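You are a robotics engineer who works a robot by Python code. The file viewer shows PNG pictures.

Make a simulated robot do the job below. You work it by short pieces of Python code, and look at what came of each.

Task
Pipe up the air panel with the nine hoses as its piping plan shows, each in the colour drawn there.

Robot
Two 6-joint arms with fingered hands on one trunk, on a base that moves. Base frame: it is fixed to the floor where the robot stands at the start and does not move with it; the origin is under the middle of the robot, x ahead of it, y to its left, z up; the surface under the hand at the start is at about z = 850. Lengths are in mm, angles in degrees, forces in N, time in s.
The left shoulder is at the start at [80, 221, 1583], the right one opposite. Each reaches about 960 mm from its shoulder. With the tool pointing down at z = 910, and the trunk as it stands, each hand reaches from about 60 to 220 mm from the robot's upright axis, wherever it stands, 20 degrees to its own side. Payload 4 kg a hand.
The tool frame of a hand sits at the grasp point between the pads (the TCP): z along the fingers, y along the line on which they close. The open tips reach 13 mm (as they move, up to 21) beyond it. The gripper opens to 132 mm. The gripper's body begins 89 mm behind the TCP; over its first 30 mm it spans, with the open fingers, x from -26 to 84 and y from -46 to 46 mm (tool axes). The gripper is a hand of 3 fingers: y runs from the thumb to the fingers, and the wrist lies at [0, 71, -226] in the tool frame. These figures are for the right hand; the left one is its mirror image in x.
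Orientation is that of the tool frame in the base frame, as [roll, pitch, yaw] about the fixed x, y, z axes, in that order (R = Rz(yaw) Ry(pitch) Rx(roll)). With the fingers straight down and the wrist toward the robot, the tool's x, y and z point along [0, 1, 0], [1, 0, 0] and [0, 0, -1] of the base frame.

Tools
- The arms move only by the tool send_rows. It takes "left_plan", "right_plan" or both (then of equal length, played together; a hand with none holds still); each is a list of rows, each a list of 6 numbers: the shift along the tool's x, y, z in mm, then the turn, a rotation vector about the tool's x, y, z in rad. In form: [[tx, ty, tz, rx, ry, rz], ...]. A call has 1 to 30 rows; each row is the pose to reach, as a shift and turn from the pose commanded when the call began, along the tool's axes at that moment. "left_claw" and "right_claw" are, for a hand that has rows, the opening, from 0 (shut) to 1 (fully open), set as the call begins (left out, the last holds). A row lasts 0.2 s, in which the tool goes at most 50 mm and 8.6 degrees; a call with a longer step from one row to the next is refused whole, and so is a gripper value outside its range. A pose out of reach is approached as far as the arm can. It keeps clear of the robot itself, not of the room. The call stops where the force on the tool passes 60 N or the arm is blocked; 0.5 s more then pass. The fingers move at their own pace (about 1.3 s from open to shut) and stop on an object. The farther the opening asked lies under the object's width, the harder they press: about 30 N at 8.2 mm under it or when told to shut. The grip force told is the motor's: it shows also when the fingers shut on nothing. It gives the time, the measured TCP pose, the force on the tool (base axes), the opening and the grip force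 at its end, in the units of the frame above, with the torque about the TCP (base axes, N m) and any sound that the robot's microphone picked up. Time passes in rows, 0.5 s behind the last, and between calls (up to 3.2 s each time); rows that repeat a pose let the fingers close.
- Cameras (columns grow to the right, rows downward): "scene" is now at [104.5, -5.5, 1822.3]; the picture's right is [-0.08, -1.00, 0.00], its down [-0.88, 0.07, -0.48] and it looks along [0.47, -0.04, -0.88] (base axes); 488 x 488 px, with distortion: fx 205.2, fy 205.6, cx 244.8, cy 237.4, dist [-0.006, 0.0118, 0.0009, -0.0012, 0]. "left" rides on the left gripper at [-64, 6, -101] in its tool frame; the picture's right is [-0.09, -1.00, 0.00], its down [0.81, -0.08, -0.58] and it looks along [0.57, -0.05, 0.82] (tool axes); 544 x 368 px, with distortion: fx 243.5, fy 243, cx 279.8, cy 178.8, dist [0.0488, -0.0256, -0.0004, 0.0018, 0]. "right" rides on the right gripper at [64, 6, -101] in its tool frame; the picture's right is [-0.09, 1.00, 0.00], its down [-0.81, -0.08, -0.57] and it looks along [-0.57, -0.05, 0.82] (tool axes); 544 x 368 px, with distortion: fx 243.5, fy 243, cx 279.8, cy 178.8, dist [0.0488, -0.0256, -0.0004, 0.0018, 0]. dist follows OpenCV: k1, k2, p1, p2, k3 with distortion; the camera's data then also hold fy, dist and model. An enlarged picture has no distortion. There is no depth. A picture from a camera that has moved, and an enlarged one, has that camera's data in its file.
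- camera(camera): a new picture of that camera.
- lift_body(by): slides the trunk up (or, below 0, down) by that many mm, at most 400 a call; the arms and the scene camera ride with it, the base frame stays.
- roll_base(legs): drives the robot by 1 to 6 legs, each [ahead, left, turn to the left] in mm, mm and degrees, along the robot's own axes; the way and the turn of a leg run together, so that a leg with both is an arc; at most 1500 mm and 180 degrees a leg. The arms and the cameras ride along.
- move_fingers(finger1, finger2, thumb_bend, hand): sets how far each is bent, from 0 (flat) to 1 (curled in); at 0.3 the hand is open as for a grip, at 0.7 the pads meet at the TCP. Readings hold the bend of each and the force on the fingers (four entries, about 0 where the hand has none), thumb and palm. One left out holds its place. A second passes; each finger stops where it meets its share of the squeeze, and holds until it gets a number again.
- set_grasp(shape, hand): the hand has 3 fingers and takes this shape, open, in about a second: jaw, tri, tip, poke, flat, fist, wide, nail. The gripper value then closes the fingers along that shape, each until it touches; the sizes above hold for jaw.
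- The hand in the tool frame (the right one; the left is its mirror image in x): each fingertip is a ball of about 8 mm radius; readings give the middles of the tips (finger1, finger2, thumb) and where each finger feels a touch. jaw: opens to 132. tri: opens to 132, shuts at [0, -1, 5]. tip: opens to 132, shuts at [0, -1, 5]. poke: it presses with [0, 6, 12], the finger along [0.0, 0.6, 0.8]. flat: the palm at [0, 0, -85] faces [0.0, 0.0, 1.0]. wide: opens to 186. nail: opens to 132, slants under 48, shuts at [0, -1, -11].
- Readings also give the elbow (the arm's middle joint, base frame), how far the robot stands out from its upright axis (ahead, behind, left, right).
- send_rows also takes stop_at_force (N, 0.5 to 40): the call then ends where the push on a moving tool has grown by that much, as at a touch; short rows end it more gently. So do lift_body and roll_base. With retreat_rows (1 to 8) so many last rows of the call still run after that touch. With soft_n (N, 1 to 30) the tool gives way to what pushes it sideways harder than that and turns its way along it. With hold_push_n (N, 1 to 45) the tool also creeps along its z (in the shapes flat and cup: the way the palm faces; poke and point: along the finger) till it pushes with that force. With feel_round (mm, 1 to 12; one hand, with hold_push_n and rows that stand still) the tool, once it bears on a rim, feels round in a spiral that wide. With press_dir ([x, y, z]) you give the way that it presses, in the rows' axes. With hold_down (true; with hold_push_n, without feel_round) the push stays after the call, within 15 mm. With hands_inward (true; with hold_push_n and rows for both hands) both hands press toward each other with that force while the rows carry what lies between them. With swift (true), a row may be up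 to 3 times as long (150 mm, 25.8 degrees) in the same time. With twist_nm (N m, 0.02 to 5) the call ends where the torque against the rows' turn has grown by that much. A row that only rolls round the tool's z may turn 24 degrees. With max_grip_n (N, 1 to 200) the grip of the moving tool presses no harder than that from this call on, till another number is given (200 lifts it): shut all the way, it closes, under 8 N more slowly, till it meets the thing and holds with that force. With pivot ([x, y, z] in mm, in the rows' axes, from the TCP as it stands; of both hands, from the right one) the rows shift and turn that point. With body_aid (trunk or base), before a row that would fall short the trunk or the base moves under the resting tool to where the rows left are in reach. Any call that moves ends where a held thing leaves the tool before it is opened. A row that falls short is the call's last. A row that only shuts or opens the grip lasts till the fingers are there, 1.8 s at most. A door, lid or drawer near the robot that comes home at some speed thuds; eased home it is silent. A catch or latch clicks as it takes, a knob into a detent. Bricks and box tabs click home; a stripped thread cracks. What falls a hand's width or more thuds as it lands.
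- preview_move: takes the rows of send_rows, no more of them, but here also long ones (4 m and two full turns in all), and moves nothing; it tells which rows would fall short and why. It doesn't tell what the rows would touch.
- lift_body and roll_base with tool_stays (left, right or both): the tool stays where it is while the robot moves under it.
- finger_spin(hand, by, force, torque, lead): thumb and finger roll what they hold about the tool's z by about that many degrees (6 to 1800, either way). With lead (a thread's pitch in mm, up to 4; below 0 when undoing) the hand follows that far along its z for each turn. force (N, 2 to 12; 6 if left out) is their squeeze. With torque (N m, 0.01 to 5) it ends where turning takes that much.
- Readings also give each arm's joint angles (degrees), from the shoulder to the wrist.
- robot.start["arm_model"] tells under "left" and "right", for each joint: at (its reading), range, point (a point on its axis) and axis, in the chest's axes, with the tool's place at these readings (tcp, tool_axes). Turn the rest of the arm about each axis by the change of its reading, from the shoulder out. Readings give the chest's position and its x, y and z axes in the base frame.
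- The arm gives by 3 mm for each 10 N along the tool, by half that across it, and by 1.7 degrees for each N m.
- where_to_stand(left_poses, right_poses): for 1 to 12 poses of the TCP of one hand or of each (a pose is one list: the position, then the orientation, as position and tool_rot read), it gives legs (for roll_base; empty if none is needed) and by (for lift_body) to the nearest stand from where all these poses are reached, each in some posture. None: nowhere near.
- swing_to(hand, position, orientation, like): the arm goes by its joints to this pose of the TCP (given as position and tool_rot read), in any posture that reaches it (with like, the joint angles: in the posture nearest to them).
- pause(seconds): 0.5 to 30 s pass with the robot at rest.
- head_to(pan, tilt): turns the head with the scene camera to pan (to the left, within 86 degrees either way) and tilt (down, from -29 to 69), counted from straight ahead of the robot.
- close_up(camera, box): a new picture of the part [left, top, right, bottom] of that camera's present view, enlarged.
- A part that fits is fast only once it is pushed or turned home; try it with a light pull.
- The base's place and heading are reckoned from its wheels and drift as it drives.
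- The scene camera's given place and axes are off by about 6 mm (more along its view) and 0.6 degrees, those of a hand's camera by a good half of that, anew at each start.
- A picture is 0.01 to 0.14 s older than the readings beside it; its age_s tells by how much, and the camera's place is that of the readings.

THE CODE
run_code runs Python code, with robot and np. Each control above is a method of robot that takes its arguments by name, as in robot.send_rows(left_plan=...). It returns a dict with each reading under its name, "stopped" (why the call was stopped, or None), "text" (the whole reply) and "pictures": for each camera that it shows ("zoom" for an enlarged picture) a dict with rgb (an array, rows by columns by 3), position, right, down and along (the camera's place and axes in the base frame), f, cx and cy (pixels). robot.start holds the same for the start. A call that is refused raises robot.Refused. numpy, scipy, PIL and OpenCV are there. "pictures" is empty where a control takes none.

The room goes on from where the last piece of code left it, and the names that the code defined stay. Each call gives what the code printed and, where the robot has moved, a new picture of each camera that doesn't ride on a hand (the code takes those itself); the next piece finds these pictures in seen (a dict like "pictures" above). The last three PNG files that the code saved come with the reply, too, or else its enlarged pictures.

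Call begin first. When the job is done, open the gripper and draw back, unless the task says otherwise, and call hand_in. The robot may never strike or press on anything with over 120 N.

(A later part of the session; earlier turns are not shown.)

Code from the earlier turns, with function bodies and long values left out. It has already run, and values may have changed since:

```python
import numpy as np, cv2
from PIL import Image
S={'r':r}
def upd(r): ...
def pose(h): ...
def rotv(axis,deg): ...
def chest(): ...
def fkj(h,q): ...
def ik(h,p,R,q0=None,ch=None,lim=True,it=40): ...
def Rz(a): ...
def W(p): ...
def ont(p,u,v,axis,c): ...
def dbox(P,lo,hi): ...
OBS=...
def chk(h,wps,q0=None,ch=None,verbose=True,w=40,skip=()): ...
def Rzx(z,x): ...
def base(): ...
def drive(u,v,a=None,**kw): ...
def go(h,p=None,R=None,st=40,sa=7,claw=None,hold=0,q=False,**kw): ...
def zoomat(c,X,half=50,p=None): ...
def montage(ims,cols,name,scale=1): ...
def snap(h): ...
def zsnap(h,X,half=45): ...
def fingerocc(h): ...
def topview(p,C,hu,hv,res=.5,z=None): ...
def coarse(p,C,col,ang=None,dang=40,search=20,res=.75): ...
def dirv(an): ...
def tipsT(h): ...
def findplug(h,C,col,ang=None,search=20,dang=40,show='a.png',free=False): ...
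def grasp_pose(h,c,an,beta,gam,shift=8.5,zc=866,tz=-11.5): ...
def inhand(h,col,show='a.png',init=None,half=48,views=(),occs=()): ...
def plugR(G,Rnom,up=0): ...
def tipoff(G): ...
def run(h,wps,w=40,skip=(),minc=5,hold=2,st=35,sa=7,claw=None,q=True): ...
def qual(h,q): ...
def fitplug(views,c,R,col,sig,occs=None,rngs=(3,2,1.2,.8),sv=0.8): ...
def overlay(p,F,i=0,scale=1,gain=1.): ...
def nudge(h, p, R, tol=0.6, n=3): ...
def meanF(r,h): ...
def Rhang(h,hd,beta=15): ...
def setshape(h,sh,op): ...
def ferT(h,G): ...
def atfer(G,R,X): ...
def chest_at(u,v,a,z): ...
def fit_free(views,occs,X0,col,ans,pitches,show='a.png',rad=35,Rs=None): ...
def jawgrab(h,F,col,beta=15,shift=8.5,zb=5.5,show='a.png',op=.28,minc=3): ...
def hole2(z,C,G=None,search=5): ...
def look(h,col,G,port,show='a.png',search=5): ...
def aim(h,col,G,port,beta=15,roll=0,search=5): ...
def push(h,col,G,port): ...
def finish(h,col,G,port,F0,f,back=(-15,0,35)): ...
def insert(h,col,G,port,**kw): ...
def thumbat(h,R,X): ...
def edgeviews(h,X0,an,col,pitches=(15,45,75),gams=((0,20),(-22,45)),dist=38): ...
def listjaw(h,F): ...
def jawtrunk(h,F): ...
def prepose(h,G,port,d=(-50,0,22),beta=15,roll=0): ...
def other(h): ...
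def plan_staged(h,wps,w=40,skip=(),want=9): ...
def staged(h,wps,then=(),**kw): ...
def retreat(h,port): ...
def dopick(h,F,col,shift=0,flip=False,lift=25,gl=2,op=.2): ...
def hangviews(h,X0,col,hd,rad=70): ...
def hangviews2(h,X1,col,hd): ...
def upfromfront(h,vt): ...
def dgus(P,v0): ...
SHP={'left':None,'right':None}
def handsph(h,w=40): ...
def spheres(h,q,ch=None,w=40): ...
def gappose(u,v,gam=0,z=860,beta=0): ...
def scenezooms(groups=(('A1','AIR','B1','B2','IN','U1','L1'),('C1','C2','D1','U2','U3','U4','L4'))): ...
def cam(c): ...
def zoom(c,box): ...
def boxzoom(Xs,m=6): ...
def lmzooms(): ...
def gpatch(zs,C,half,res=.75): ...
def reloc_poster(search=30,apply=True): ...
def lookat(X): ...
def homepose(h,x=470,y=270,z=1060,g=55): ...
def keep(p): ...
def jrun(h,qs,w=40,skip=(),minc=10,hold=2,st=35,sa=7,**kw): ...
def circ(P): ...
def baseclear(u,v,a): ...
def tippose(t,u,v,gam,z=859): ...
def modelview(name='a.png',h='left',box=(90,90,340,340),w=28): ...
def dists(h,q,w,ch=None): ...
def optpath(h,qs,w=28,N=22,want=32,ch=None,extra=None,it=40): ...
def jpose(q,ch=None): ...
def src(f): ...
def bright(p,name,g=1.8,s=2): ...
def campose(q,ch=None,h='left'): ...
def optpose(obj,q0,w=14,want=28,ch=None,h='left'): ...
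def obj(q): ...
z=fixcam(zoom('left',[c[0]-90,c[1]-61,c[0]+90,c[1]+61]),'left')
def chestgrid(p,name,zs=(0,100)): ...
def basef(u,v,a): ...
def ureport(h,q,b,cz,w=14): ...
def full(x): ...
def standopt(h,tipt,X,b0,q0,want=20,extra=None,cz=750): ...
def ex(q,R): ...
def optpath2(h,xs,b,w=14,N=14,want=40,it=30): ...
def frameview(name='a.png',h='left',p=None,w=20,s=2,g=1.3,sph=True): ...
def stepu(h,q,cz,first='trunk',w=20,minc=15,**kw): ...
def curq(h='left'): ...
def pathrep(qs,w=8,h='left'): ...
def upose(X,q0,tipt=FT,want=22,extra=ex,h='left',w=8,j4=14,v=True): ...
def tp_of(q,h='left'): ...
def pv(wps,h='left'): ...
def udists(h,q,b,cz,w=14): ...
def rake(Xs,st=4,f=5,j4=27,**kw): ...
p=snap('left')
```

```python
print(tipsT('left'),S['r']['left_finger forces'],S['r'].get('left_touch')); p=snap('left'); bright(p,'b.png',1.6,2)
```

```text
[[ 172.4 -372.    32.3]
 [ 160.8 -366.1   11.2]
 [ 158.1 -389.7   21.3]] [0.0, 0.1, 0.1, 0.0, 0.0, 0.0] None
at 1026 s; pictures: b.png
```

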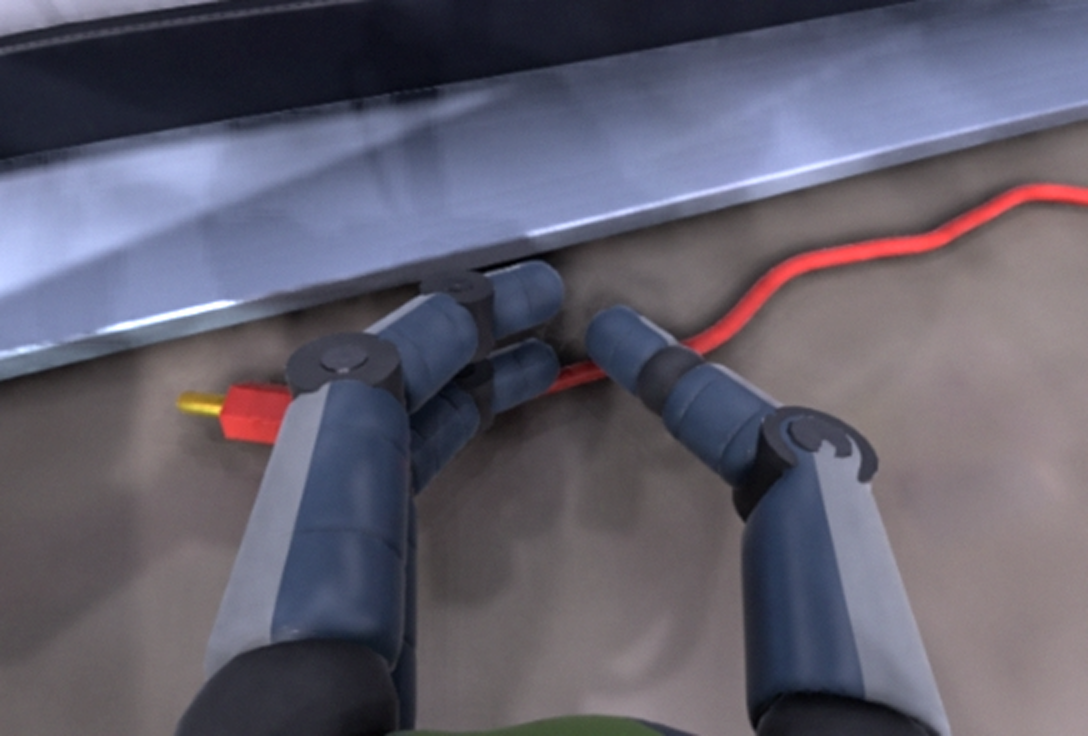

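```python
try: rake([[140,-370,11.5],[110,-372,11.5]],st=4,f=10)
except Exception as e: print(e)
p=snap('left'); bright(p,'b.png',1.6,1.5)
```

```text
[(29, 'floor', 'tip'), (40, 'barL', 'fore')]
[(29, 'floor', 'tip'), (35, 'barL', 'fore')]
jrun left 14 (21, 'table', 'up')
left T [ 107.5 -378.4   24.7] F [-0.   0.3  0. ] w 6.5 g 0.1 q [  13   16    0   31 -125  -31 -112]
  stopped: None ['left_mean force: [0.46, 0.05, 0.73]', 'right_mean force: [-0.2, -0.05, -0.16]']
[ 110.3 -368.9   12. ] [0.1, 0.0, 0.0, 0.1, 0.0, 0.1]
at 1030 s; pictures: scene, b.png
```

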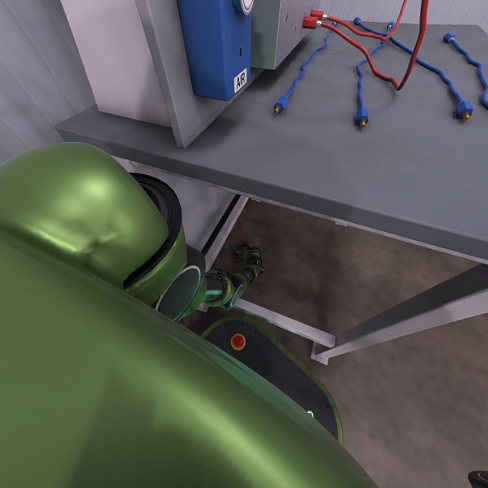

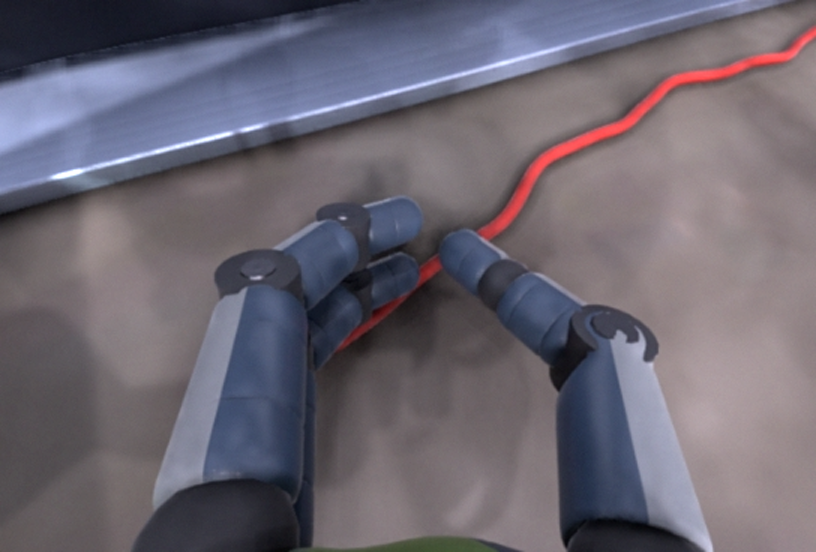

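```python
try: rake([[85,-376,11.5],[62,-382,11.5]],st=4,f=10)
except Exception as e: print(e)
rake([[70,-380,30],[70,-380,70]],st=10,f=6); setshape('left','jaw',.3)
p=snap('left'); bright(p,'b.png',1.6,1.5); z=zoomat('scene',W([50,-400,0]),60); bright(z,'a.png',1.8,1.5)
```

```text
[(31, 'floor', 'tip'), (34, 'barL', 'fore')]
[(31, 'floor', 'tip'), (34, 'barL', 'fore')]
jrun left 14 (21, 'table', 'up')
left T [  57.5 -393.3   25. ] F [ 0.8 -1.3  1.4] w 6.9 g 0.0 q [   8   17    0   30 -127  -30 -110]
  stopped: None ['left_mean force: [0.98, -0.26, 1.39]', 'right_mean force: [-0.04, 0.06, -0.24]']
[  62.  -383.4   12.7] [0.0, 0.0, 0.0, 0.0, 0.0, 0.0]
[(27, 'barL', 'fore'), (28, 'barL', 'fore')]
[(21, 'barL', 'fore'), (22, 'barL', 'fore')]
jrun left 10 (19, 'barL', 'fore')
left T [  63.  -392.5   87.9] F [0.3 0.5 0.1] w 7.3 g 0.1 q [   5   14    0   34 -129  -42 -118]
  stopped: stopped in row 12 (left hand): the arm was blocked (forearm on something outside); the commanded pose is now the measured one ['left_mean force: [0.39, 0.32, 0.09]', 'right_mean force: [0.05, 0.09, -0.13]', 'the left forearm leant on something, up to 63 N', 'hardest press of base, trunk or arm so far: 63 N', 'stops so far: 1', 'stopped in row 12 (left hand): the arm was blocked (forearm on something outside); the commanded pose is now the measured one']
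Traceback (most recent call last):
  File "code165", line 3, in <module>
    rake([[70,-380,30],[70,-380,70]],st=10,f=6); setshape('left','jaw',.3)
    ~~~~^^^^^^^^^^^^^^^^^^^^^^^^^^^^^^^^^^^^^^^
  File "code160", line 4, in rake
    pathrep(qs); r=jrun('left',qs[1:],w=8,minc=8,stop_at_force=f,st=st,sa=2); print(tipsT('left')[1],r['left_finger forces']); return r
                   ~~~~^^^^^^^^^^^^^^^^^^^^^^^^^^^^^^^^^^^^^^^^^^^^^^^^^^^^^
  File "code112", line 15, in jrun
    if r['stopped'] or 'out of reach' in r['text']: brief(r,(h,)); raise RuntimeError('stopped')
                                                                   ^^^^^^^^^^^^^^^^^^^^^^^^^^^^^
RuntimeError: stopped
at 1037 s; hardest press of base, trunk or arm so far: 63 N; pictures: scene
```

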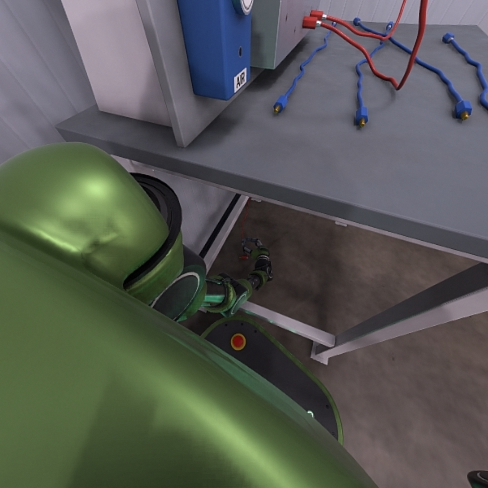

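```python
_spheres_old=spheres
def spheres(h,q,ch=None,w=40):
    c,C=ch or chest(); p,R,P,A_=fkj(h,q); P=c+P@C.T; p=c+C@p; R=C@R; a6=C@A_[4]; a5=C@A_[3]; sh,el,wr=P[1],P[2],P[4]
    e2=wr+a5*((el-wr)@a5)
    A=[sh+(el-sh)*t for t in np.linspace(0,1,6)]+[e2+(wr-e2)*t for t in np.linspace(.13,.87,7)]+[wr+a6*14,wr-a6*14]
    r=[100,75,60,60,60,62]+[54,48,44,34,34,36,44]+[42,42]
    Hc,Hr=handsph(h,w)
    return np.vstack([A,p+Hc@R.T]),np.r_[r,Hr],['up']*5+['elbow']+['fore']*7+['wrist']*2+['tip']*3+['finger']*12+['palm']*4+['cam']*3
p_,R_,P,A_=fkj('left',curq()); print(P,A_); el,wr=P[2],P[4]; e2=wr+A_[3]*((el-wr)@A_[3]); print('offset',np.linalg.norm(e2-el))
D,P,nm=udists('left',curq(),base(),chest()[0][2],8); print(D[3,:15].round(),D[9,:15].round(),P[5:14].round())
print(S['r']['text'])
z=zoomat('scene',W([-20,-40,290]),45); bright(z,'b.png',1.8,2)
```

```text
[[  73.7  220.9  104. ]
 [  74.1  220.9    0.4]
 [ 201.9  232.  -354. ]
 [ 258.5  236.9 -454.9]
 [ 432.   252.2 -609. ]
 [ 487.2  293.7 -620.7]] [[-0.   0.   1. ]
 [ 0.1 -1.   0. ]
 [ 0.1 -1.   0. ]
 [-0.7 -0.1  0.7]
 [-0.6  0.6 -0.6]
 [-0.8 -0.6  0.2]]
offset 37.9423792918757
[439. 389. 329. 255. 180. 103.  53.  29.   6.   7.  32.  60.  85. 125. 128.] [354. 309. 254. 186. 121.  60.  25.  31.  46.  76. 102. 130. 152. 182. 191.] [[ -21.   11.  394.]
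 [ -23.    3.  336.]
 [ -31.  -27.  308.]
 [ -40.  -58.  280.]
 [ -48.  -88.  252.]
 [ -57. -119.  224.]
 [ -65. -149.  197.]
 [ -74. -179.  169.]
 [ -72. -207.  131.]]
time_s: 1037.1
left_position: [773.1, -124.3, 87.9]
left_tool_rot: [178.9, 77.4, 139.1]
left_ft_force: [0.4, 0.5, 0.1]
left_mean force: [0.39, 0.32, 0.09]
left_wrist_torque: [-0.04, -0.04, 0.01]
left_grip_width: 7.3
left_grasp_force: 0.1
left_shape: jaw
left_bend: [0.68, 0.68, 0.68]
left_finger forces: [0.1, 0.0, 0.1, 0.0, 0.1, 0.1]
left_fingertips: [[-12.5, 10.4, 4.9], [12.4, 12.1, 5.3], [0.1, -11.5, 4.3]]
left_joint angles: [5.0, 13.9, 0.0, 34.4, -129.4, -42.5, -117.7]
left_elbow: [738.8, 285.9, 392.9]
right_position: [-236.2, 406.9, 768.1]
right_tool_rot: [70.0, -0.3, -72.5]
right_ft_force: [-0.7, -0.2, -0.2]
right_mean force: [0.05, 0.09, -0.13]
right_wrist_torque: [0.01, 0.03, 0.02]
right_grip_width: 33.8
right_grasp_force: 0.1
right_shape: jaw
right_bend: [0.61, 0.6, 0.6]
right_finger forces: [0.2, 0.0, 0.1, 0.1, 0.0, 0.0]
right_fingertips: [[12.2, 24.3, 4.1], [-12.0, 23.3, 5.4], [0.2, -24.9, 4.0]]
right_joint angles: [45.2, 34.9, 0.0, 120.4, 0.2, -85.2, 0.2]
right_elbow: [160.1, 529.0, 463.1]
left joints allow a turn about the tool's z of: [20.0, -10.0]
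the left forearm leant on something, up to 63 N
trunk travel left (down, up): [-1.0, 839.0]
robot x, y, heading: [628.1, 575.4, -117.5]
stands out: [601.0, 290.0, 474.0, 713.0]
chest position: [625.8, 572.6, 748.1]
chest axes: [[-0.4608, -0.8875, -0.0015], [0.8875, -0.4608, 0.0013], [-0.0019, -0.0008, 1.0]]
head pan, tilt: [42.0, 54.9]
hardest press of base, trunk or arm so far: 63 N
stops so far: 1
stopped in row 12 (left hand): the arm was blocked (forearm on something outside); the commanded pose is now the measured one
at 1037 s; hardest press of base, trunk or arm so far: 63 N; pictures: b.png
```

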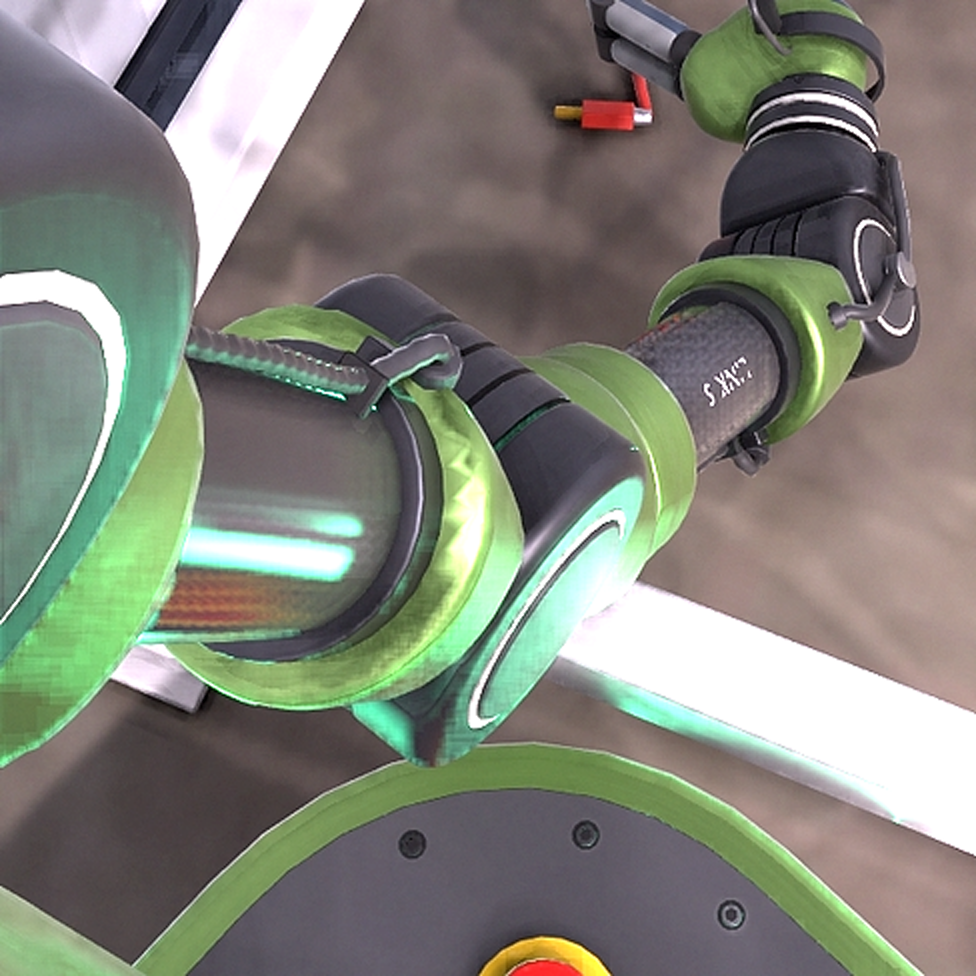

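```python
def spheres(h,q,ch=None,w=40):
    c,C=ch or chest(); p,R,P,A_=fkj(h,q); P=c+P@C.T; p=c+C@p; R=C@R; a6=C@A_[4]; a5=C@A_[3]; sh,el,wr=P[1],P[2],P[4]
    e2=wr+a5*((el-wr)@a5)
    A=[sh+(el-sh)*t for t in np.linspace(0,1,6)]+[e2+(wr-e2)*t for t in np.linspace(.08,.87,7)]+[wr+a6*14,wr-a6*14]
    r=[100,75,60,60,60,62]+[56,54,52,44,38,40,44]+[42,42]
    Hc,Hr=handsph(h,w)
    return np.vstack([A,p+Hc@R.T]),np.r_[r,Hr],['up']*5+['elbow']+['fore']*7+['wrist']*2+['tip']*3+['finger']*12+['palm']*4+['cam']*3
q=curq(); qa=q+[0,10,0,0,0,0,0]
for f in(0,.2,.5,1): print(ureport('left',q+(qa-q)*f,base(),chest()[0][2],8))
r=jrun('left',[qa],w=8,minc=-3,stop_at_force=6,st=15); setshape('left','jaw',.4)
p=snap('left'); bright(p,'b.png',1.6,1.5); z=zoomat('scene',W([50,-400,0]),50); bright(z,'a.png',1.8,1.5); print(base())
```

```text
[(-4, 'barL', 'fore'), (22, 'table', 'up'), (23, 'base', 'fore'), (48, 'apron', 'up')]
[(12, 'barL', 'fore'), (22, 'table', 'up'), (35, 'base', 'fore'), (48, 'apron', 'up')]
[(22, 'table', 'up'), (30, 'barL', 'fore'), (48, 'apron', 'up'), (51, 'base', 'fore')]
[(22, 'table', 'up'), (48, 'apron', 'up'), (68, 'barL', 'fore'), (68, 'panel', 'up')]
jrun left 10 (4, 'barL', 'fore')
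left T [  35.  -497.   182.7] F [ 0.1 -0.3  0.1] w 7.3 g 0.0 q [   5   24    0   34 -129  -42 -118]
  stopped: None ['left_mean force: [0.43, -0.08, 0.08]', 'right_mean force: [-0.33, 0.31, 0.13]', 'the left forearm leant on something, up to 24 N', 'hardest press of base, trunk or arm so far: 63 N', 'stops so far: 1']
[-166.2  281.9 -110.5]
at 1045 s; hardest press of base, trunk or arm so far: 63 N; pictures: scene, b.png, a.png
```

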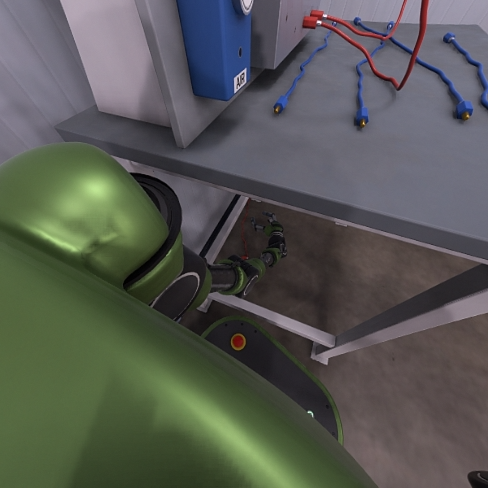

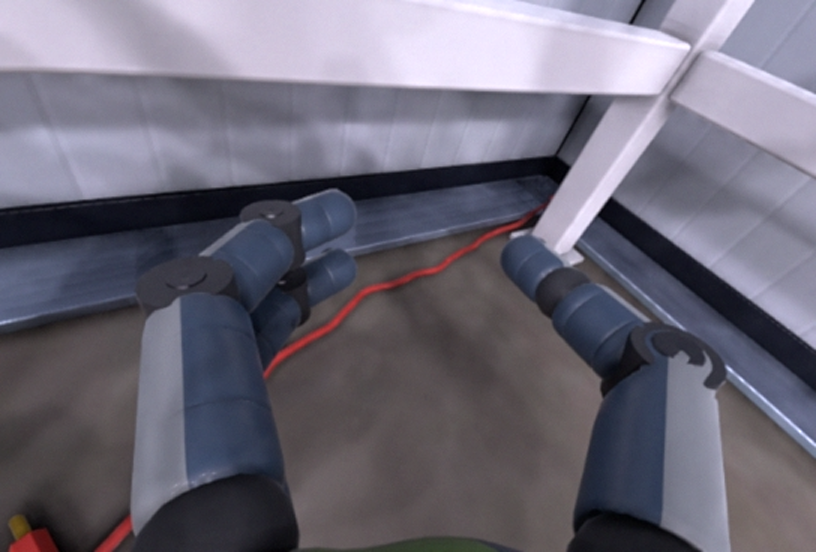

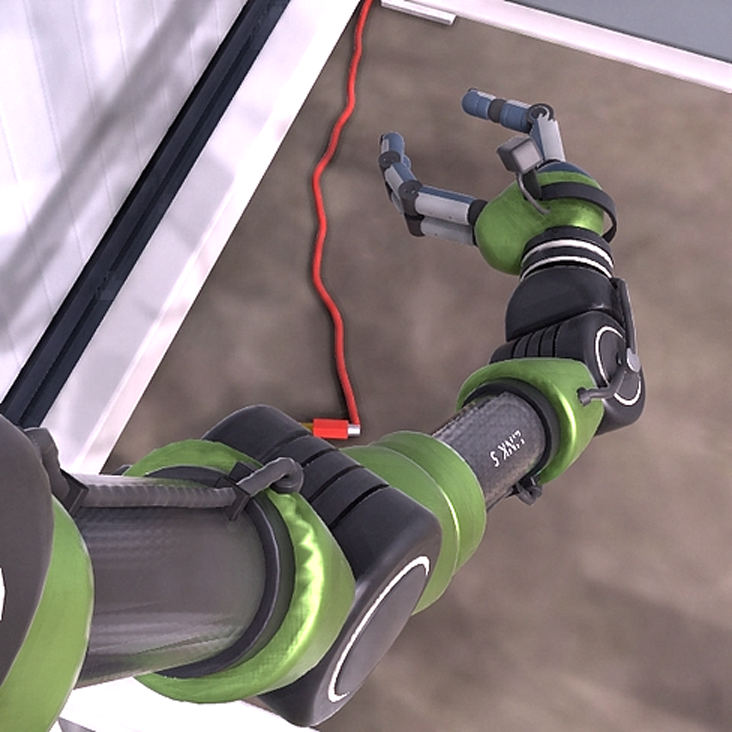

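```python
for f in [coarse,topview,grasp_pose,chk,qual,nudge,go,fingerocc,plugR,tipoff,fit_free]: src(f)
print([ont(z,a/1.5,b/1.5,2,7) for a,b in[(313,428),(332,429),(356,430)]],[ont(z,a/1.5,b/1.5,2,3).round() for a,b in[(338,360),(318,270),(317,170),(353,90),(368,5)]])
```

```text
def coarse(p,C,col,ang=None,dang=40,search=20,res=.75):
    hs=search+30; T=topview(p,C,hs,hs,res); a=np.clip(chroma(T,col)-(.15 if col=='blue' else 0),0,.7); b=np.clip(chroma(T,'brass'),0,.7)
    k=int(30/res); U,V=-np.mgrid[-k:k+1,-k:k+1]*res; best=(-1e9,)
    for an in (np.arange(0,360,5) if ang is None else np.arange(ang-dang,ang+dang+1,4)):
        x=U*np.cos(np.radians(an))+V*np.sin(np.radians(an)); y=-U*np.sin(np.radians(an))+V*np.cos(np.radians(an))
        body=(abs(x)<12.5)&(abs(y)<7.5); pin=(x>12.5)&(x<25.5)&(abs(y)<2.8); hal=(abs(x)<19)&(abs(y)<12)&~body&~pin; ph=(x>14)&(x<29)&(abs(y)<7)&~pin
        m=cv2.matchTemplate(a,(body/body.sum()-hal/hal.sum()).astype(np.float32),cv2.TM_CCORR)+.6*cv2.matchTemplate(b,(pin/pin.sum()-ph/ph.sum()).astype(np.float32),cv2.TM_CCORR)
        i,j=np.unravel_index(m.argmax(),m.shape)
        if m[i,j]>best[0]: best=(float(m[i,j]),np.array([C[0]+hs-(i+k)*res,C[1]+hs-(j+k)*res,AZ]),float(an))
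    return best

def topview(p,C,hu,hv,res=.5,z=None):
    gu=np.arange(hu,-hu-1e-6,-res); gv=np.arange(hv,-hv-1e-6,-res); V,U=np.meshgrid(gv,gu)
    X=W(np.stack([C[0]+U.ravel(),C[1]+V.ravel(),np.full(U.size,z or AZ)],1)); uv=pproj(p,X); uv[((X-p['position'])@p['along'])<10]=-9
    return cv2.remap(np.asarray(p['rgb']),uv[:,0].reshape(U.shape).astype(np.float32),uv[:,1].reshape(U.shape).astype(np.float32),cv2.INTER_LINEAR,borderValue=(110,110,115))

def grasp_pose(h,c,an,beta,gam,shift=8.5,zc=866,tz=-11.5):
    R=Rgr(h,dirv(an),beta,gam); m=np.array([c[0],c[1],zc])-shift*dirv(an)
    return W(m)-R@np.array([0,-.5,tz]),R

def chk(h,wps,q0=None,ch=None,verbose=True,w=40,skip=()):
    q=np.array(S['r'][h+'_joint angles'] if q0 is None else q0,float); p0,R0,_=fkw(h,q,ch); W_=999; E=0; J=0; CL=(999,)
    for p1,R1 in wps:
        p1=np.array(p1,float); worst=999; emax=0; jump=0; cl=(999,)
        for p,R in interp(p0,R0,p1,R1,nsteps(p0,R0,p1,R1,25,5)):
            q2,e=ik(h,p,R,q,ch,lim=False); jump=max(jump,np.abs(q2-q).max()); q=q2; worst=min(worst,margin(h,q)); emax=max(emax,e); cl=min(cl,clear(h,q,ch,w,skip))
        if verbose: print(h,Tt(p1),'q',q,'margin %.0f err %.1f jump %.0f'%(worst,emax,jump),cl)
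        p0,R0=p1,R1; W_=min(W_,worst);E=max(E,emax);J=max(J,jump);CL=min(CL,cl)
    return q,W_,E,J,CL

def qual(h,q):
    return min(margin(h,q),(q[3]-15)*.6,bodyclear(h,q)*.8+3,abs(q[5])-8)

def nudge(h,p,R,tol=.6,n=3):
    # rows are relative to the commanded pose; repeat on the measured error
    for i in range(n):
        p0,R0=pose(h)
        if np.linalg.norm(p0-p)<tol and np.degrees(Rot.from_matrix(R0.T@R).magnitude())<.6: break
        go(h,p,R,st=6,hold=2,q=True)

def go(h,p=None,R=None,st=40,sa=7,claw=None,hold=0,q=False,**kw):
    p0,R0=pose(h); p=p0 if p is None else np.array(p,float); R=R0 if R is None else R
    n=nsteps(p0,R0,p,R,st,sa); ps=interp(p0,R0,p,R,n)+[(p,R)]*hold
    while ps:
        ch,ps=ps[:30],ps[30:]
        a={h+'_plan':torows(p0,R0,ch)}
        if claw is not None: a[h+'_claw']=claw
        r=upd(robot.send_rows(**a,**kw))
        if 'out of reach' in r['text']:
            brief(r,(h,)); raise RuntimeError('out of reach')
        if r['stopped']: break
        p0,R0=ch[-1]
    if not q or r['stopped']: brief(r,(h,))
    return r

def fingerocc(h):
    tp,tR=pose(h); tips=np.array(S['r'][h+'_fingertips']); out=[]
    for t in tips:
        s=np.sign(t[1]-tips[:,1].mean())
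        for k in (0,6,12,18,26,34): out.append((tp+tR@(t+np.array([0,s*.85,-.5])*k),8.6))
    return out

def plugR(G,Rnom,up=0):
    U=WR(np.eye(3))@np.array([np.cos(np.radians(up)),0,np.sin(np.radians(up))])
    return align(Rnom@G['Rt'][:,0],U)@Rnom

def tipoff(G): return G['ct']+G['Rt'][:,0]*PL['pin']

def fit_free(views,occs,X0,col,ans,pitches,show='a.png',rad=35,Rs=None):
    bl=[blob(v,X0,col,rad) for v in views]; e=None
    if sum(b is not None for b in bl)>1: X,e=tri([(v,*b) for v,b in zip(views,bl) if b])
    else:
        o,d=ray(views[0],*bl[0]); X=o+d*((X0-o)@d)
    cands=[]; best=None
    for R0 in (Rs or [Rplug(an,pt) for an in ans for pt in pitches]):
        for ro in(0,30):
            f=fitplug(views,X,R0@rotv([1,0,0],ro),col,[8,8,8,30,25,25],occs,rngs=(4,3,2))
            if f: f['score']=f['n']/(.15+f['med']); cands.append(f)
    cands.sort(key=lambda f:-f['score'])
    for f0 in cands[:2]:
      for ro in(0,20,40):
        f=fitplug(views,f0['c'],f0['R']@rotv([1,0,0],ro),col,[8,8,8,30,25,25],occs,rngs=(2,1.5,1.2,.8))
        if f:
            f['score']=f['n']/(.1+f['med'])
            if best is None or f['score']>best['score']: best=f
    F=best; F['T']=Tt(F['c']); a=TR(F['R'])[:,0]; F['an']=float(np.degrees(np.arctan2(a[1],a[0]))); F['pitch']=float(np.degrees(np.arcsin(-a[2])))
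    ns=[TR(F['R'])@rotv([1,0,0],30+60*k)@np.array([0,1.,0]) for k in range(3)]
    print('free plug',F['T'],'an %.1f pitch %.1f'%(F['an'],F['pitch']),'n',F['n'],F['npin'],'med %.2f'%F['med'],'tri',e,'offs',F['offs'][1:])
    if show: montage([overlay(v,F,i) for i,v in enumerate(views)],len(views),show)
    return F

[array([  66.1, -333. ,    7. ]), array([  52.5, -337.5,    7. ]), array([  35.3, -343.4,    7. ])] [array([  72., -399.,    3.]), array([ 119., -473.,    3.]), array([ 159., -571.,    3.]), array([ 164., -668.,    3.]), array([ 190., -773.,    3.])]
at 1045 s; hardest press of base, trunk or arm so far: 63 N; pictures: none, as the robot has not moved
```

```python
def obase(P):
    b=base(); L=(P-[b[0],b[1],0])@Rz(b[2]); return dbox(L,[-210,-148,-1],[145,148,220])-80
OBS['base']=obase; AZ=7.; SHP['left']='nail'
C=np.array([52,-337,7.])
for b in(tuple(base()),(-200,282,-110),(-240,282,-110),(-200,262,-100)):
  for an in(19,199):
    for cz in(748,800):
      for gam in (0.8,):
        ch=chest_at(*b,cz); gp,gR=grasp_pose('left',C,an,0,gam,shift=0,zc=10)
        q,e=ik('left',gp,gR,q0=[15,30,0,40,0,-60,-100 if an>100 else 70],ch=ch,lim=False); print(np.round(b),an,cz,np.round(q),round(e,1),ureport('left',q,b,cz,28)[:3])
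SHP['left']=None
```

```text
[-166.  282. -110.] 19 748 [ 27.  47.   0.  -3.   7. -82.   9.] 29.4 [(10, 'barB', 'wrist'), (20, 'table', 'up'), (27, 'apron', 'up')]
[-166.  282. -110.] 19 800 [ 27.  29.   0.  29.   7. -95.  11.] 64.4 [(9, 'table', 'up'), (26, 'barB', 'wrist'), (29, 'apron', 'up')]
[-166.  282. -110.] 199 748 [  23.   10.    0.   59.  -20.  -32. -150.] 0.0 [(20, 'table', 'up'), (24, 'barL', 'fore'), (25, 'floor', 'tip')]
[-166.  282. -110.] 199 800 [  23.   17.    0.   37.  -33.  -20. -136.] 0.0 [(16, 'table', 'up'), (25, 'floor', 'tip'), (41, 'panel', 'up')]
[-200  282 -110] 19 748 [ 30.  47.   0.  -3.   5. -83.   6.] 33.7 [(13, 'barB', 'wrist'), (21, 'table', 'up'), (29, 'apron', 'up')]
[-200  282 -110] 19 800 [ 30.  29.   0.  30.   5. -96.   8.] 67.9 [(11, 'table', 'up'), (31, 'apron', 'up'), (32, 'barB', 'wrist')]
[-200  282 -110] 199 748 [  27.   10.    0.   58.  -15.  -31. -158.] 0.0 [(22, 'table', 'up'), (25, 'barL', 'fore'), (25, 'floor', 'tip')]
[-200  282 -110] 199 800 [  27.   18.    0.   35.  -27.  -17. -145.] 0.0 [(18, 'table', 'up'), (25, 'floor', 'tip'), (44, 'apron', 'up')]
[-240  282 -110] 19 748 [ 34.  47.   0.  -2.   3. -84.   4.] 39.7 [(17, 'barB', 'wrist'), (21, 'table', 'up'), (29, 'apron', 'up')]
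[-240  282 -110] 19 800 [ 34.  28.   0.  31.   3. -97.   4.] 72.2 [(12, 'table', 'up'), (32, 'apron', 'up'), (39, 'barB', 'wrist')]
[-240  282 -110] 199 748 [  32.   12.    0.   56.   -9.  -29. -167.] 0.0 [(22, 'table', 'up'), (25, 'floor', 'tip'), (28, 'barL', 'fore')]
[-240  282 -110] 199 800 [  32.   20.    0.   32.  -17.  -14. -158.] 0.0 [(18, 'table', 'up'), (25, 'floor', 'tip'), (42, 'apron', 'up')]
[-200  262 -100] 19 748 [ 17.  50.   0.  -9.   7. -79.   8.] 37.9 [(16, 'barB', 'wrist'), (26, 'table', 'up'), (37, 'apron', 'up')]
[-200  262 -100] 19 800 [ 17.  33.   0.  22.   7. -93.  10.] 78.7 [(17, 'table', 'up'), (30, 'barB', 'wrist'), (38, 'legRL', 'elbow')]
[-200  262 -100] 199 748 [  14.   13.    0.   55.  -19.  -31. -151.] 0.0 [(25, 'floor', 'tip'), (28, 'barL', 'fore'), (35, 'table', 'up')]
[-200  262 -100] 199 800 [  14.   22.    0.   29.  -37.  -16. -132.] 0.0 [(25, 'floor', 'tip'), (31, 'table', 'up'), (50, 'barB', 'wrist')]
at 1045 s; hardest press of base, trunk or arm so far: 63 N; pictures: none, as the robot has not moved
```

```python
q=curq()
for f in(0,1): b=np.array(base())*(1-f)+np.array([-215,290,-110])*f; print(ureport('left',q,b,chest()[0][2],50),basef(*b).round())
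drive(-215,290); setshape('left','nail',.35)
b=base(); 
for cz in(765,780,800):
  for zc,gam in((10,.8),(50,.8),(50,-6),(60,-12)):
    ch=chest_at(*b,cz); gp,gR=grasp_pose('left',C,199,0,gam,shift=0,zc=zc)
    q,e=ik('left',gp,gR,q0=[25,20,0,40,-20,-30,-150],ch=ch,lim=False); print(cz,zc,gam,np.round(q),round(e,1),ureport('left',q,b,cz,28)[:3])
```

```text
[(20, 'table', 'up'), (45, 'apron', 'up'), (65, 'barB', 'finger'), (66, 'panel', 'up')] [ 28.  31. 132. 111. 159.]
[(29, 'table', 'up'), (55, 'apron', 'up'), (64, 'barL', 'fore'), (77, 'panel', 'up')] [ 37.  40. 178. 102. 209.]
base [-213.5  292.9 -110.3] None [718.0, 290.0, 488.0, 713.0]
765 10 0.8 [  29.   15.    0.   48.  -15.  -25. -158.] 0.0 [(25, 'floor', 'tip'), (28, 'table', 'up'), (45, 'barL', 'fore')]
765 50 0.8 [  29.   10.    0.   62.  -12.  -34. -162.] 0.0 [(28, 'table', 'up'), (35, 'barB', 'cam'), (49, 'barL', 'fore')]
765 50 -6 [  28.    7.    0.   65.  -17.  -27. -157.] 0.0 [(28, 'table', 'up'), (38, 'barB', 'cam'), (40, 'barL', 'fore')]
765 60 -12 [  28.    3.    0.   69.  -24.  -23. -151.] 0.0 [(28, 'table', 'up'), (32, 'barB', 'cam'), (32, 'base', 'fore')]
780 10 0.8 [  29.   17.    0.   42.  -18.  -21. -155.] 0.0 [(25, 'floor', 'tip'), (28, 'table', 'up'), (48, 'barB', 'wrist')]
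780 50 0.8 [  29.   12.    0.   57.  -13.  -31. -161.] 0.0 [(28, 'table', 'up'), (35, 'barB', 'cam'), (57, 'apron', 'up')]
780 50 -6 [  28.    8.    0.   60.  -19.  -25. -155.] 0.0 [(28, 'table', 'up'), (38, 'barB', 'cam'), (50, 'barL', 'fore')]
780 60 -12 [  28.    5.    0.   65.  -27.  -20. -147.] 0.0 [(28, 'table', 'up'), (32, 'barB', 'cam'), (42, 'barL', 'fore')]
800 10 0.8 [  29.   22.    0.   29.  -28.  -14. -145.] 0.0 [(25, 'floor', 'tip'), (28, 'table', 'up'), (49, 'apron', 'up')]
800 50 0.8 [  29.   14.    0.   50.  -15.  -27. -159.] 0.0 [(28, 'table', 'up'), (35, 'barB', 'cam'), (55, 'panel', 'up')]
800 50 -6 [  28.   10.    0.   54.  -23.  -20. -150.] 0.0 [(28, 'table', 'up'), (38, 'barB', 'cam'), (55, 'panel', 'up')]
800 60 -12 [  28.    7.    0.   59.  -34.  -16. -140.] 0.0 [(28, 'table', 'up'), (32, 'barB', 'cam'), (55, 'barL', 'fore')]
at 1051 s; hardest press of base, trunk or arm so far: 63 N; pictures: scene
```

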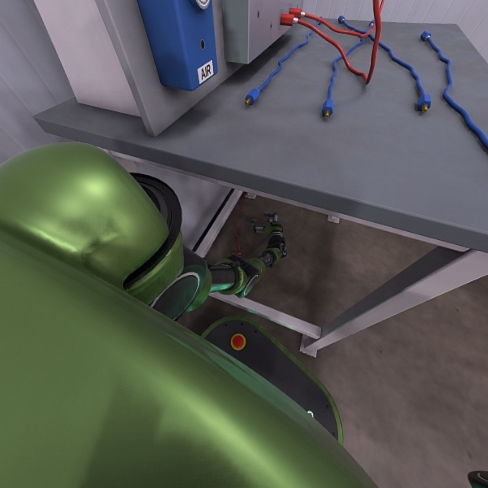

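```python
stepu('left',curq(),772)
gp,gR=grasp_pose('left',C,199,0,.8,shift=0,zc=48); c,Cc=chest()
qa,e=ik('left',gp,gR,q0=[25,20,0,40,-20,-30,-150],lim=False); qs=[curq(),np.array([10,22,0,45,-70,-38,-140.]),np.array([20,14,0,58,-20,-34,-160.]),qa]
pathrep(qs,46)
r=jrun('left',qs[1:],w=46,minc=24,st=20,stop_at_force=6,keepoff=False)
F=findplug('left',C,'red',19,search=25,dang=40)
```

```text
step (28, 'table', 'up') trunk 772
[(56, 'apron', 'up'), (57, 'apron', 'up')]
[(57, 'apron', 'up'), (65, 'barB', 'cam')]
[(36, 'barB', 'cam'), (37, 'barB', 'cam')]
jrun left 19 (28, 'table', 'up')
left T [  52.  -336.9   36.6] F [-0.3  0.3 -0.4] w 46.2 g 0.1 q [  30   10    0   61  -11  -33 -163]
  stopped: None ['left_mean force: [-0.16, 0.24, 0.22]', 'right_mean force: [-0.43, 0.04, 0.03]', 'hardest press of base, trunk or arm so far: 63 N', 'stops so far: 1']
plug red coarse 0.76 [  54.5 -336.8    8.9] rpy [-2.3 -2.8 18.4] n 106 43 med 0.11
at 1064 s; hardest press of base, trunk or arm so far: 63 N; pictures: scene, a.png
```

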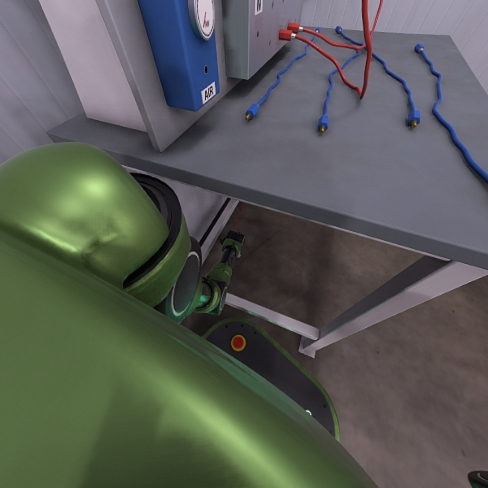

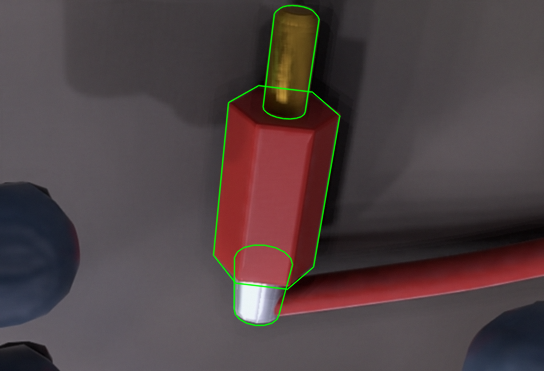

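```python
def pick2(h,F,SZ,shift=0,grip=6,lift=15,gl=0,flip=False,op=.2,gam=.8,minc=5):
    an=F['an']+(180 if flip else 0); sh=-shift if flip else shift
    gp,gR=grasp_pose(h,F['T'],an,0,gam,shift=sh,zc=SZ+16)
    run(h,[(gp+[0,0,14],gR),(gp+[0,0,2],gR)],skip=('table',),claw=op,hold=2,st=20,w=op*132,minc=minc)
    go(h,gp,gR,hold=2,q=True)
    r=upd(robot.send_rows(**{h+'_plan':[[0,0,1.2*k,0,0,0] for k in range(1,11)]},stop_at_force=2))
    t=tipsT(h); print('down: tips z',t[:,2],'mid err',(t[:2].mean(0)+t[2])[:2]/2-(F['T']-shift*dirv(F['an']))[:2])
    r=upd(robot.send_rows(**{h+'_plan':[[0]*6]*9,h+'_claw':0},max_grip_n=grip,hold_push_n=3)); gs(h,'shut')
    tp,tR=pose(h); r=go(h,tp+[0,0,lift],tR@rotv([1,0,0],-gl),st=5,hold=2,q=True); gs(h,'lift')
    s=(1 if h=='left' else -1)*(-1 if flip else 1)
    if r[h+'_grip_width']<3: raise RuntimeError('pick failed')
    return inhand(h,F.get('col','red'),init=(np.array([s*shift,0,-4.]),Rzx([0,0,-1],[s,0,0])),show='b.png')
def gs(h,tag=''):
    r=S['r']; print(tag,'w',r[h+'_grip_width'],'g',r[h+'_grasp_force'],'ff',r[h+'_finger forces'][:2],r[h+'_finger forces'][4],'tips',r[h+'_fingertips'],'touch',r.get(h+'_touch'),'F',np.round(meanF(r,h),1))
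def again(h,G,col,show='b.png'): return inhand(h,col,init=(G['ct'],G['Rt']),show=show)
G=pick2('left',F,2,shift=2,flip=True,minc=20)
```

```text
down: tips z [10.2  9.9 10.8] mid err [ 1.6 -1.7]
shut w 12.5 g 5.6 ff [2.9, 2.5] 4.8 tips [[-11.5, 12.7, -10.7], [12.2, 13.9, -10.6], [-0.1, -14.2, -13.1]] touch [[-11.9, 7.0, -9.3], [10.9, 8.6, -8.6], [0.4, -8.0, -8.3]] F [-0.   0.5  3.2]
lift w 10.1 g 5.6 ff [1.6, 1.5] 2.8 tips [[-12.2, 12.1, -10.7], [12.4, 12.4, -10.6], [0.0, -12.2, -13.0]] touch [[-8.4, 6.4, -6.2], [9.7, 6.8, -5.9], [-0.6, -7.3, -9.4]] F [ 0.  -0.1  0.1]
inhand c [-2.8 -0.7 -7.4] beta -1.2 yaw -2.3 roll 57 n 68 45 med 0.04 sd [0.5 0.1 1.  2.7 1.2 0.3]
at 1073 s; hardest press of base, trunk or arm so far: 63 N; pictures: scene, b.png
```

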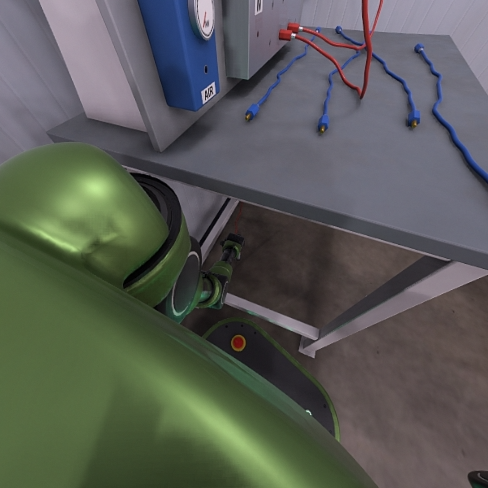

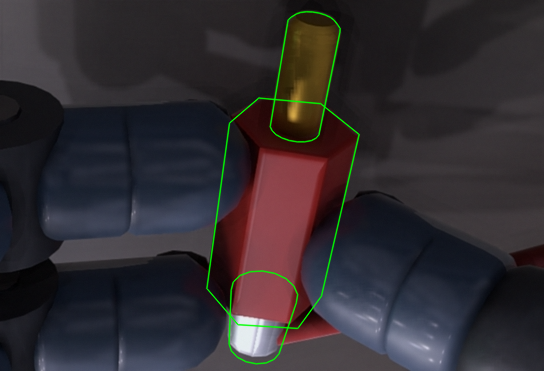

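```python
h='left'; ims=[]
def still(h,n=5,**kw): return upd(robot.send_rows(**{h+'_plan':[[0]*6]*n},**kw))
for i in range(2):
    upd(robot.pause(seconds=5)); gs(h,'wait'); G=again(h,G,'red',None); ims.append(overlay(G['z'],G))
for g in(9,13):
    still(h,8,left_claw=0,max_grip_n=g); gs(h,'g%d'%g)
    if S['r']['left_grip_width']<3: break
    G=again(h,G,'red',None); ims.append(overlay(G['z'],G))
montage(ims,2,'a.png')
```

```text
wait w 9.2 g 6.2 ff [2.5, 1.3] 3.7 tips [[-12.2, 10.7, -10.4], [12.4, 12.4, -10.6], [0.4, -12.9, -11.4]] touch [[-9.1, 6.6, -4.4], [10.1, 6.5, -5.2], [-0.1, -7.9, -9.3]] F [-0.1 -0.1 -0.2]
inhand c [-2.8 -1.1 -7. ] beta -2.4 yaw -2.8 roll 55 n 60 36 med 0.04 sd [0.4 0.2 0.8 2.1 1.2 0.3]
wait w 9.2 g 6.0 ff [2.5, 1.4] 3.8 tips [[-12.2, 10.7, -10.4], [12.4, 12.4, -10.6], [0.4, -12.9, -11.4]] touch [[-8.6, 6.3, -5.7], [8.9, 7.6, -4.7], [1.0, -7.9, -8.4]] F [ 0.   0.2 -0. ]
inhand c [-2.7 -1.1 -6.7] beta -2.2 yaw -2.9 roll 55 n 60 39 med 0.03 sd [0.4 0.2 0.8 2.2 1.1 0.3]
g9 w 8.1 g 8.7 ff [4.1, 3.4] 7.2 tips [[-11.7, 12.2, -10.2], [12.4, 12.4, -10.6], [0.2, -13.0, -12.4]] touch [[-7.8, 6.4, -4.5], [10.4, 6.8, -5.0], [-0.3, -6.3, -9.4]] F [ 0.   0.  -0.1]
inhand c [-2.5 -0.8 -6.2] beta -1.7 yaw -2.8 roll 59 n 63 38 med 0.03 sd [0.4 0.2 0.7 2.4 1.2 0.4]
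g13 w 6.7 g 12.7 ff [6.5, 4.8] 10.6 tips [[-12.8, 10.4, -9.7], [12.1, 12.1, -11.3], [0.2, -13.0, -12.4]] touch [[-8.1, 5.8, -4.5], [10.8, 6.7, -3.8], [0.7, -6.1, -9.1]] F [-0.1  0.2 -0.3]
inhand c [-2.8 -0.2 -9.9] beta 7.2 yaw -4.0 roll 27 n 60 43 med 0.04 sd [0.4 0.4 0.4 1.9 1.4 1.1]
at 1086 s; hardest press of base, trunk or arm so far: 63 N; pictures: scene, a.png
```

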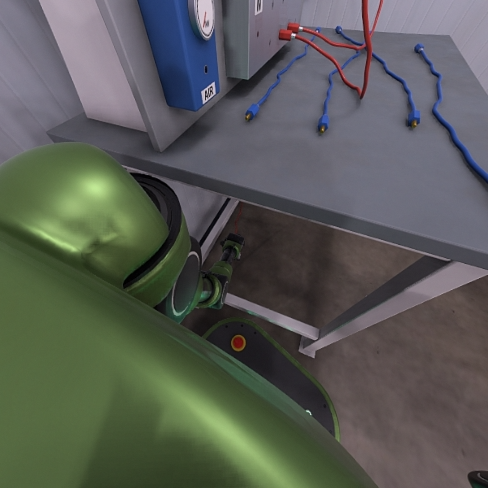

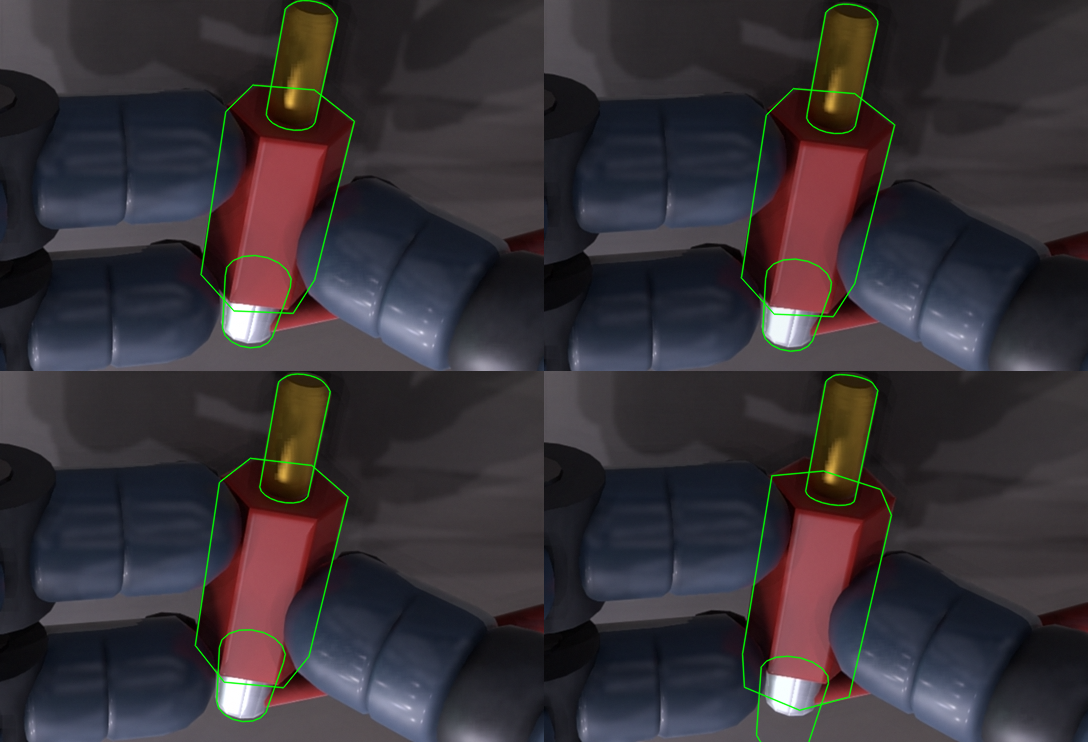

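```python
def again(h,G,col,show='b.png',tight=True):
    tp,tR=pose(h); z=zsnap(h,tp+tR@(G['ct']+G['Rt'][:,0]*3),48); oc=[fingerocc(h)]; fs=[]
    for ro in(0,-12,12):
        f=fitplug([z],tp+tR@G['ct'],tR@G['Rt']@rotv([1,0,0],ro),col,[3,3,3,10,8,8],oc,rngs=(2.5,1.5,1.2,.8))
        if f: fs.append(f)
    f=max(fs,key=lambda f:f['n']/(.1+f['med'])); f['ct']=tR.T@(f['c']-tp); f['Rt']=tR.T@f['R']; a=f['Rt'][:,0]; f['z']=z
    print('inhand c',f['ct'],'beta %.1f yaw %.1f'%(np.degrees(np.arcsin(a[2])),np.degrees(np.arcsin(a[1]))),'roll %.0f'%(np.degrees(np.arctan2(f['Rt'][2,1],f['Rt'][1,1]))%60),'n',f['n'],'med %.2f'%f['med'])
    if show: Image.fromarray(overlay(z,f)).save(show)
    return f
G={'ct':np.array([-2.5,-.8,-6.]),'Rt':Rzx([0,0,-1],[-1,0,0])}; ims=[]
for i in range(4):
    G=again(h,G,'red',None); ims.append(overlay(G['z'],G))
    if i<3:
        upd(robot.pause(seconds=6)); gs(h,'wait')
        if S['r']['left_grip_width']<2: break
montage(ims,2,'a.png')
```

```text
inhand c [-2.2 -1.  -5.2] beta -2.3 yaw -2.4 roll 4 n 62 med 0.06
wait w 7.2 g 13.2 ff [7.0, 5.2] 11.7 tips [[-12.3, 11.3, -11.1], [12.1, 12.1, -11.3], [-0.4, -11.8, -12.1]] touch [[-6.5, 5.9, -4.0], [9.9, 7.0, -3.8], [-1.0, -6.6, -9.0]] F [ 0.   0.1 -0.2]
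inhand c [-2.6 -1.3 -6.2] beta -2.5 yaw -2.1 roll 57 n 68 med 0.05
wait w 7.2 g 13.1 ff [7.1, 5.3] 11.7 tips [[-12.3, 11.3, -11.1], [12.1, 12.1, -11.3], [-0.4, -11.8, -12.1]] touch [[-7.3, 6.2, -3.9], [10.0, 7.2, -4.0], [-0.1, -7.2, -9.0]] F [-0.   0.1 -0.1]
inhand c [-2.8 -1.2 -6.8] beta -2.6 yaw -2.0 roll 55 n 61 med 0.04
wait w 7.2 g 12.6 ff [7.1, 5.1] 11.7 tips [[-12.3, 11.3, -11.1], [12.1, 12.1, -11.3], [-0.4, -11.8, -12.1]] touch [[-7.0, 6.2, -4.8], [9.5, 6.5, -3.9], [0.3, -7.2, -9.5]] F [ 0.   0.2 -0.1]
inhand c [-2.7 -1.2 -6.4] beta -2.9 yaw -2.0 roll 56 n 62 med 0.04
at 1104 s; hardest press of base, trunk or arm so far: 63 N; pictures: scene, a.png
```

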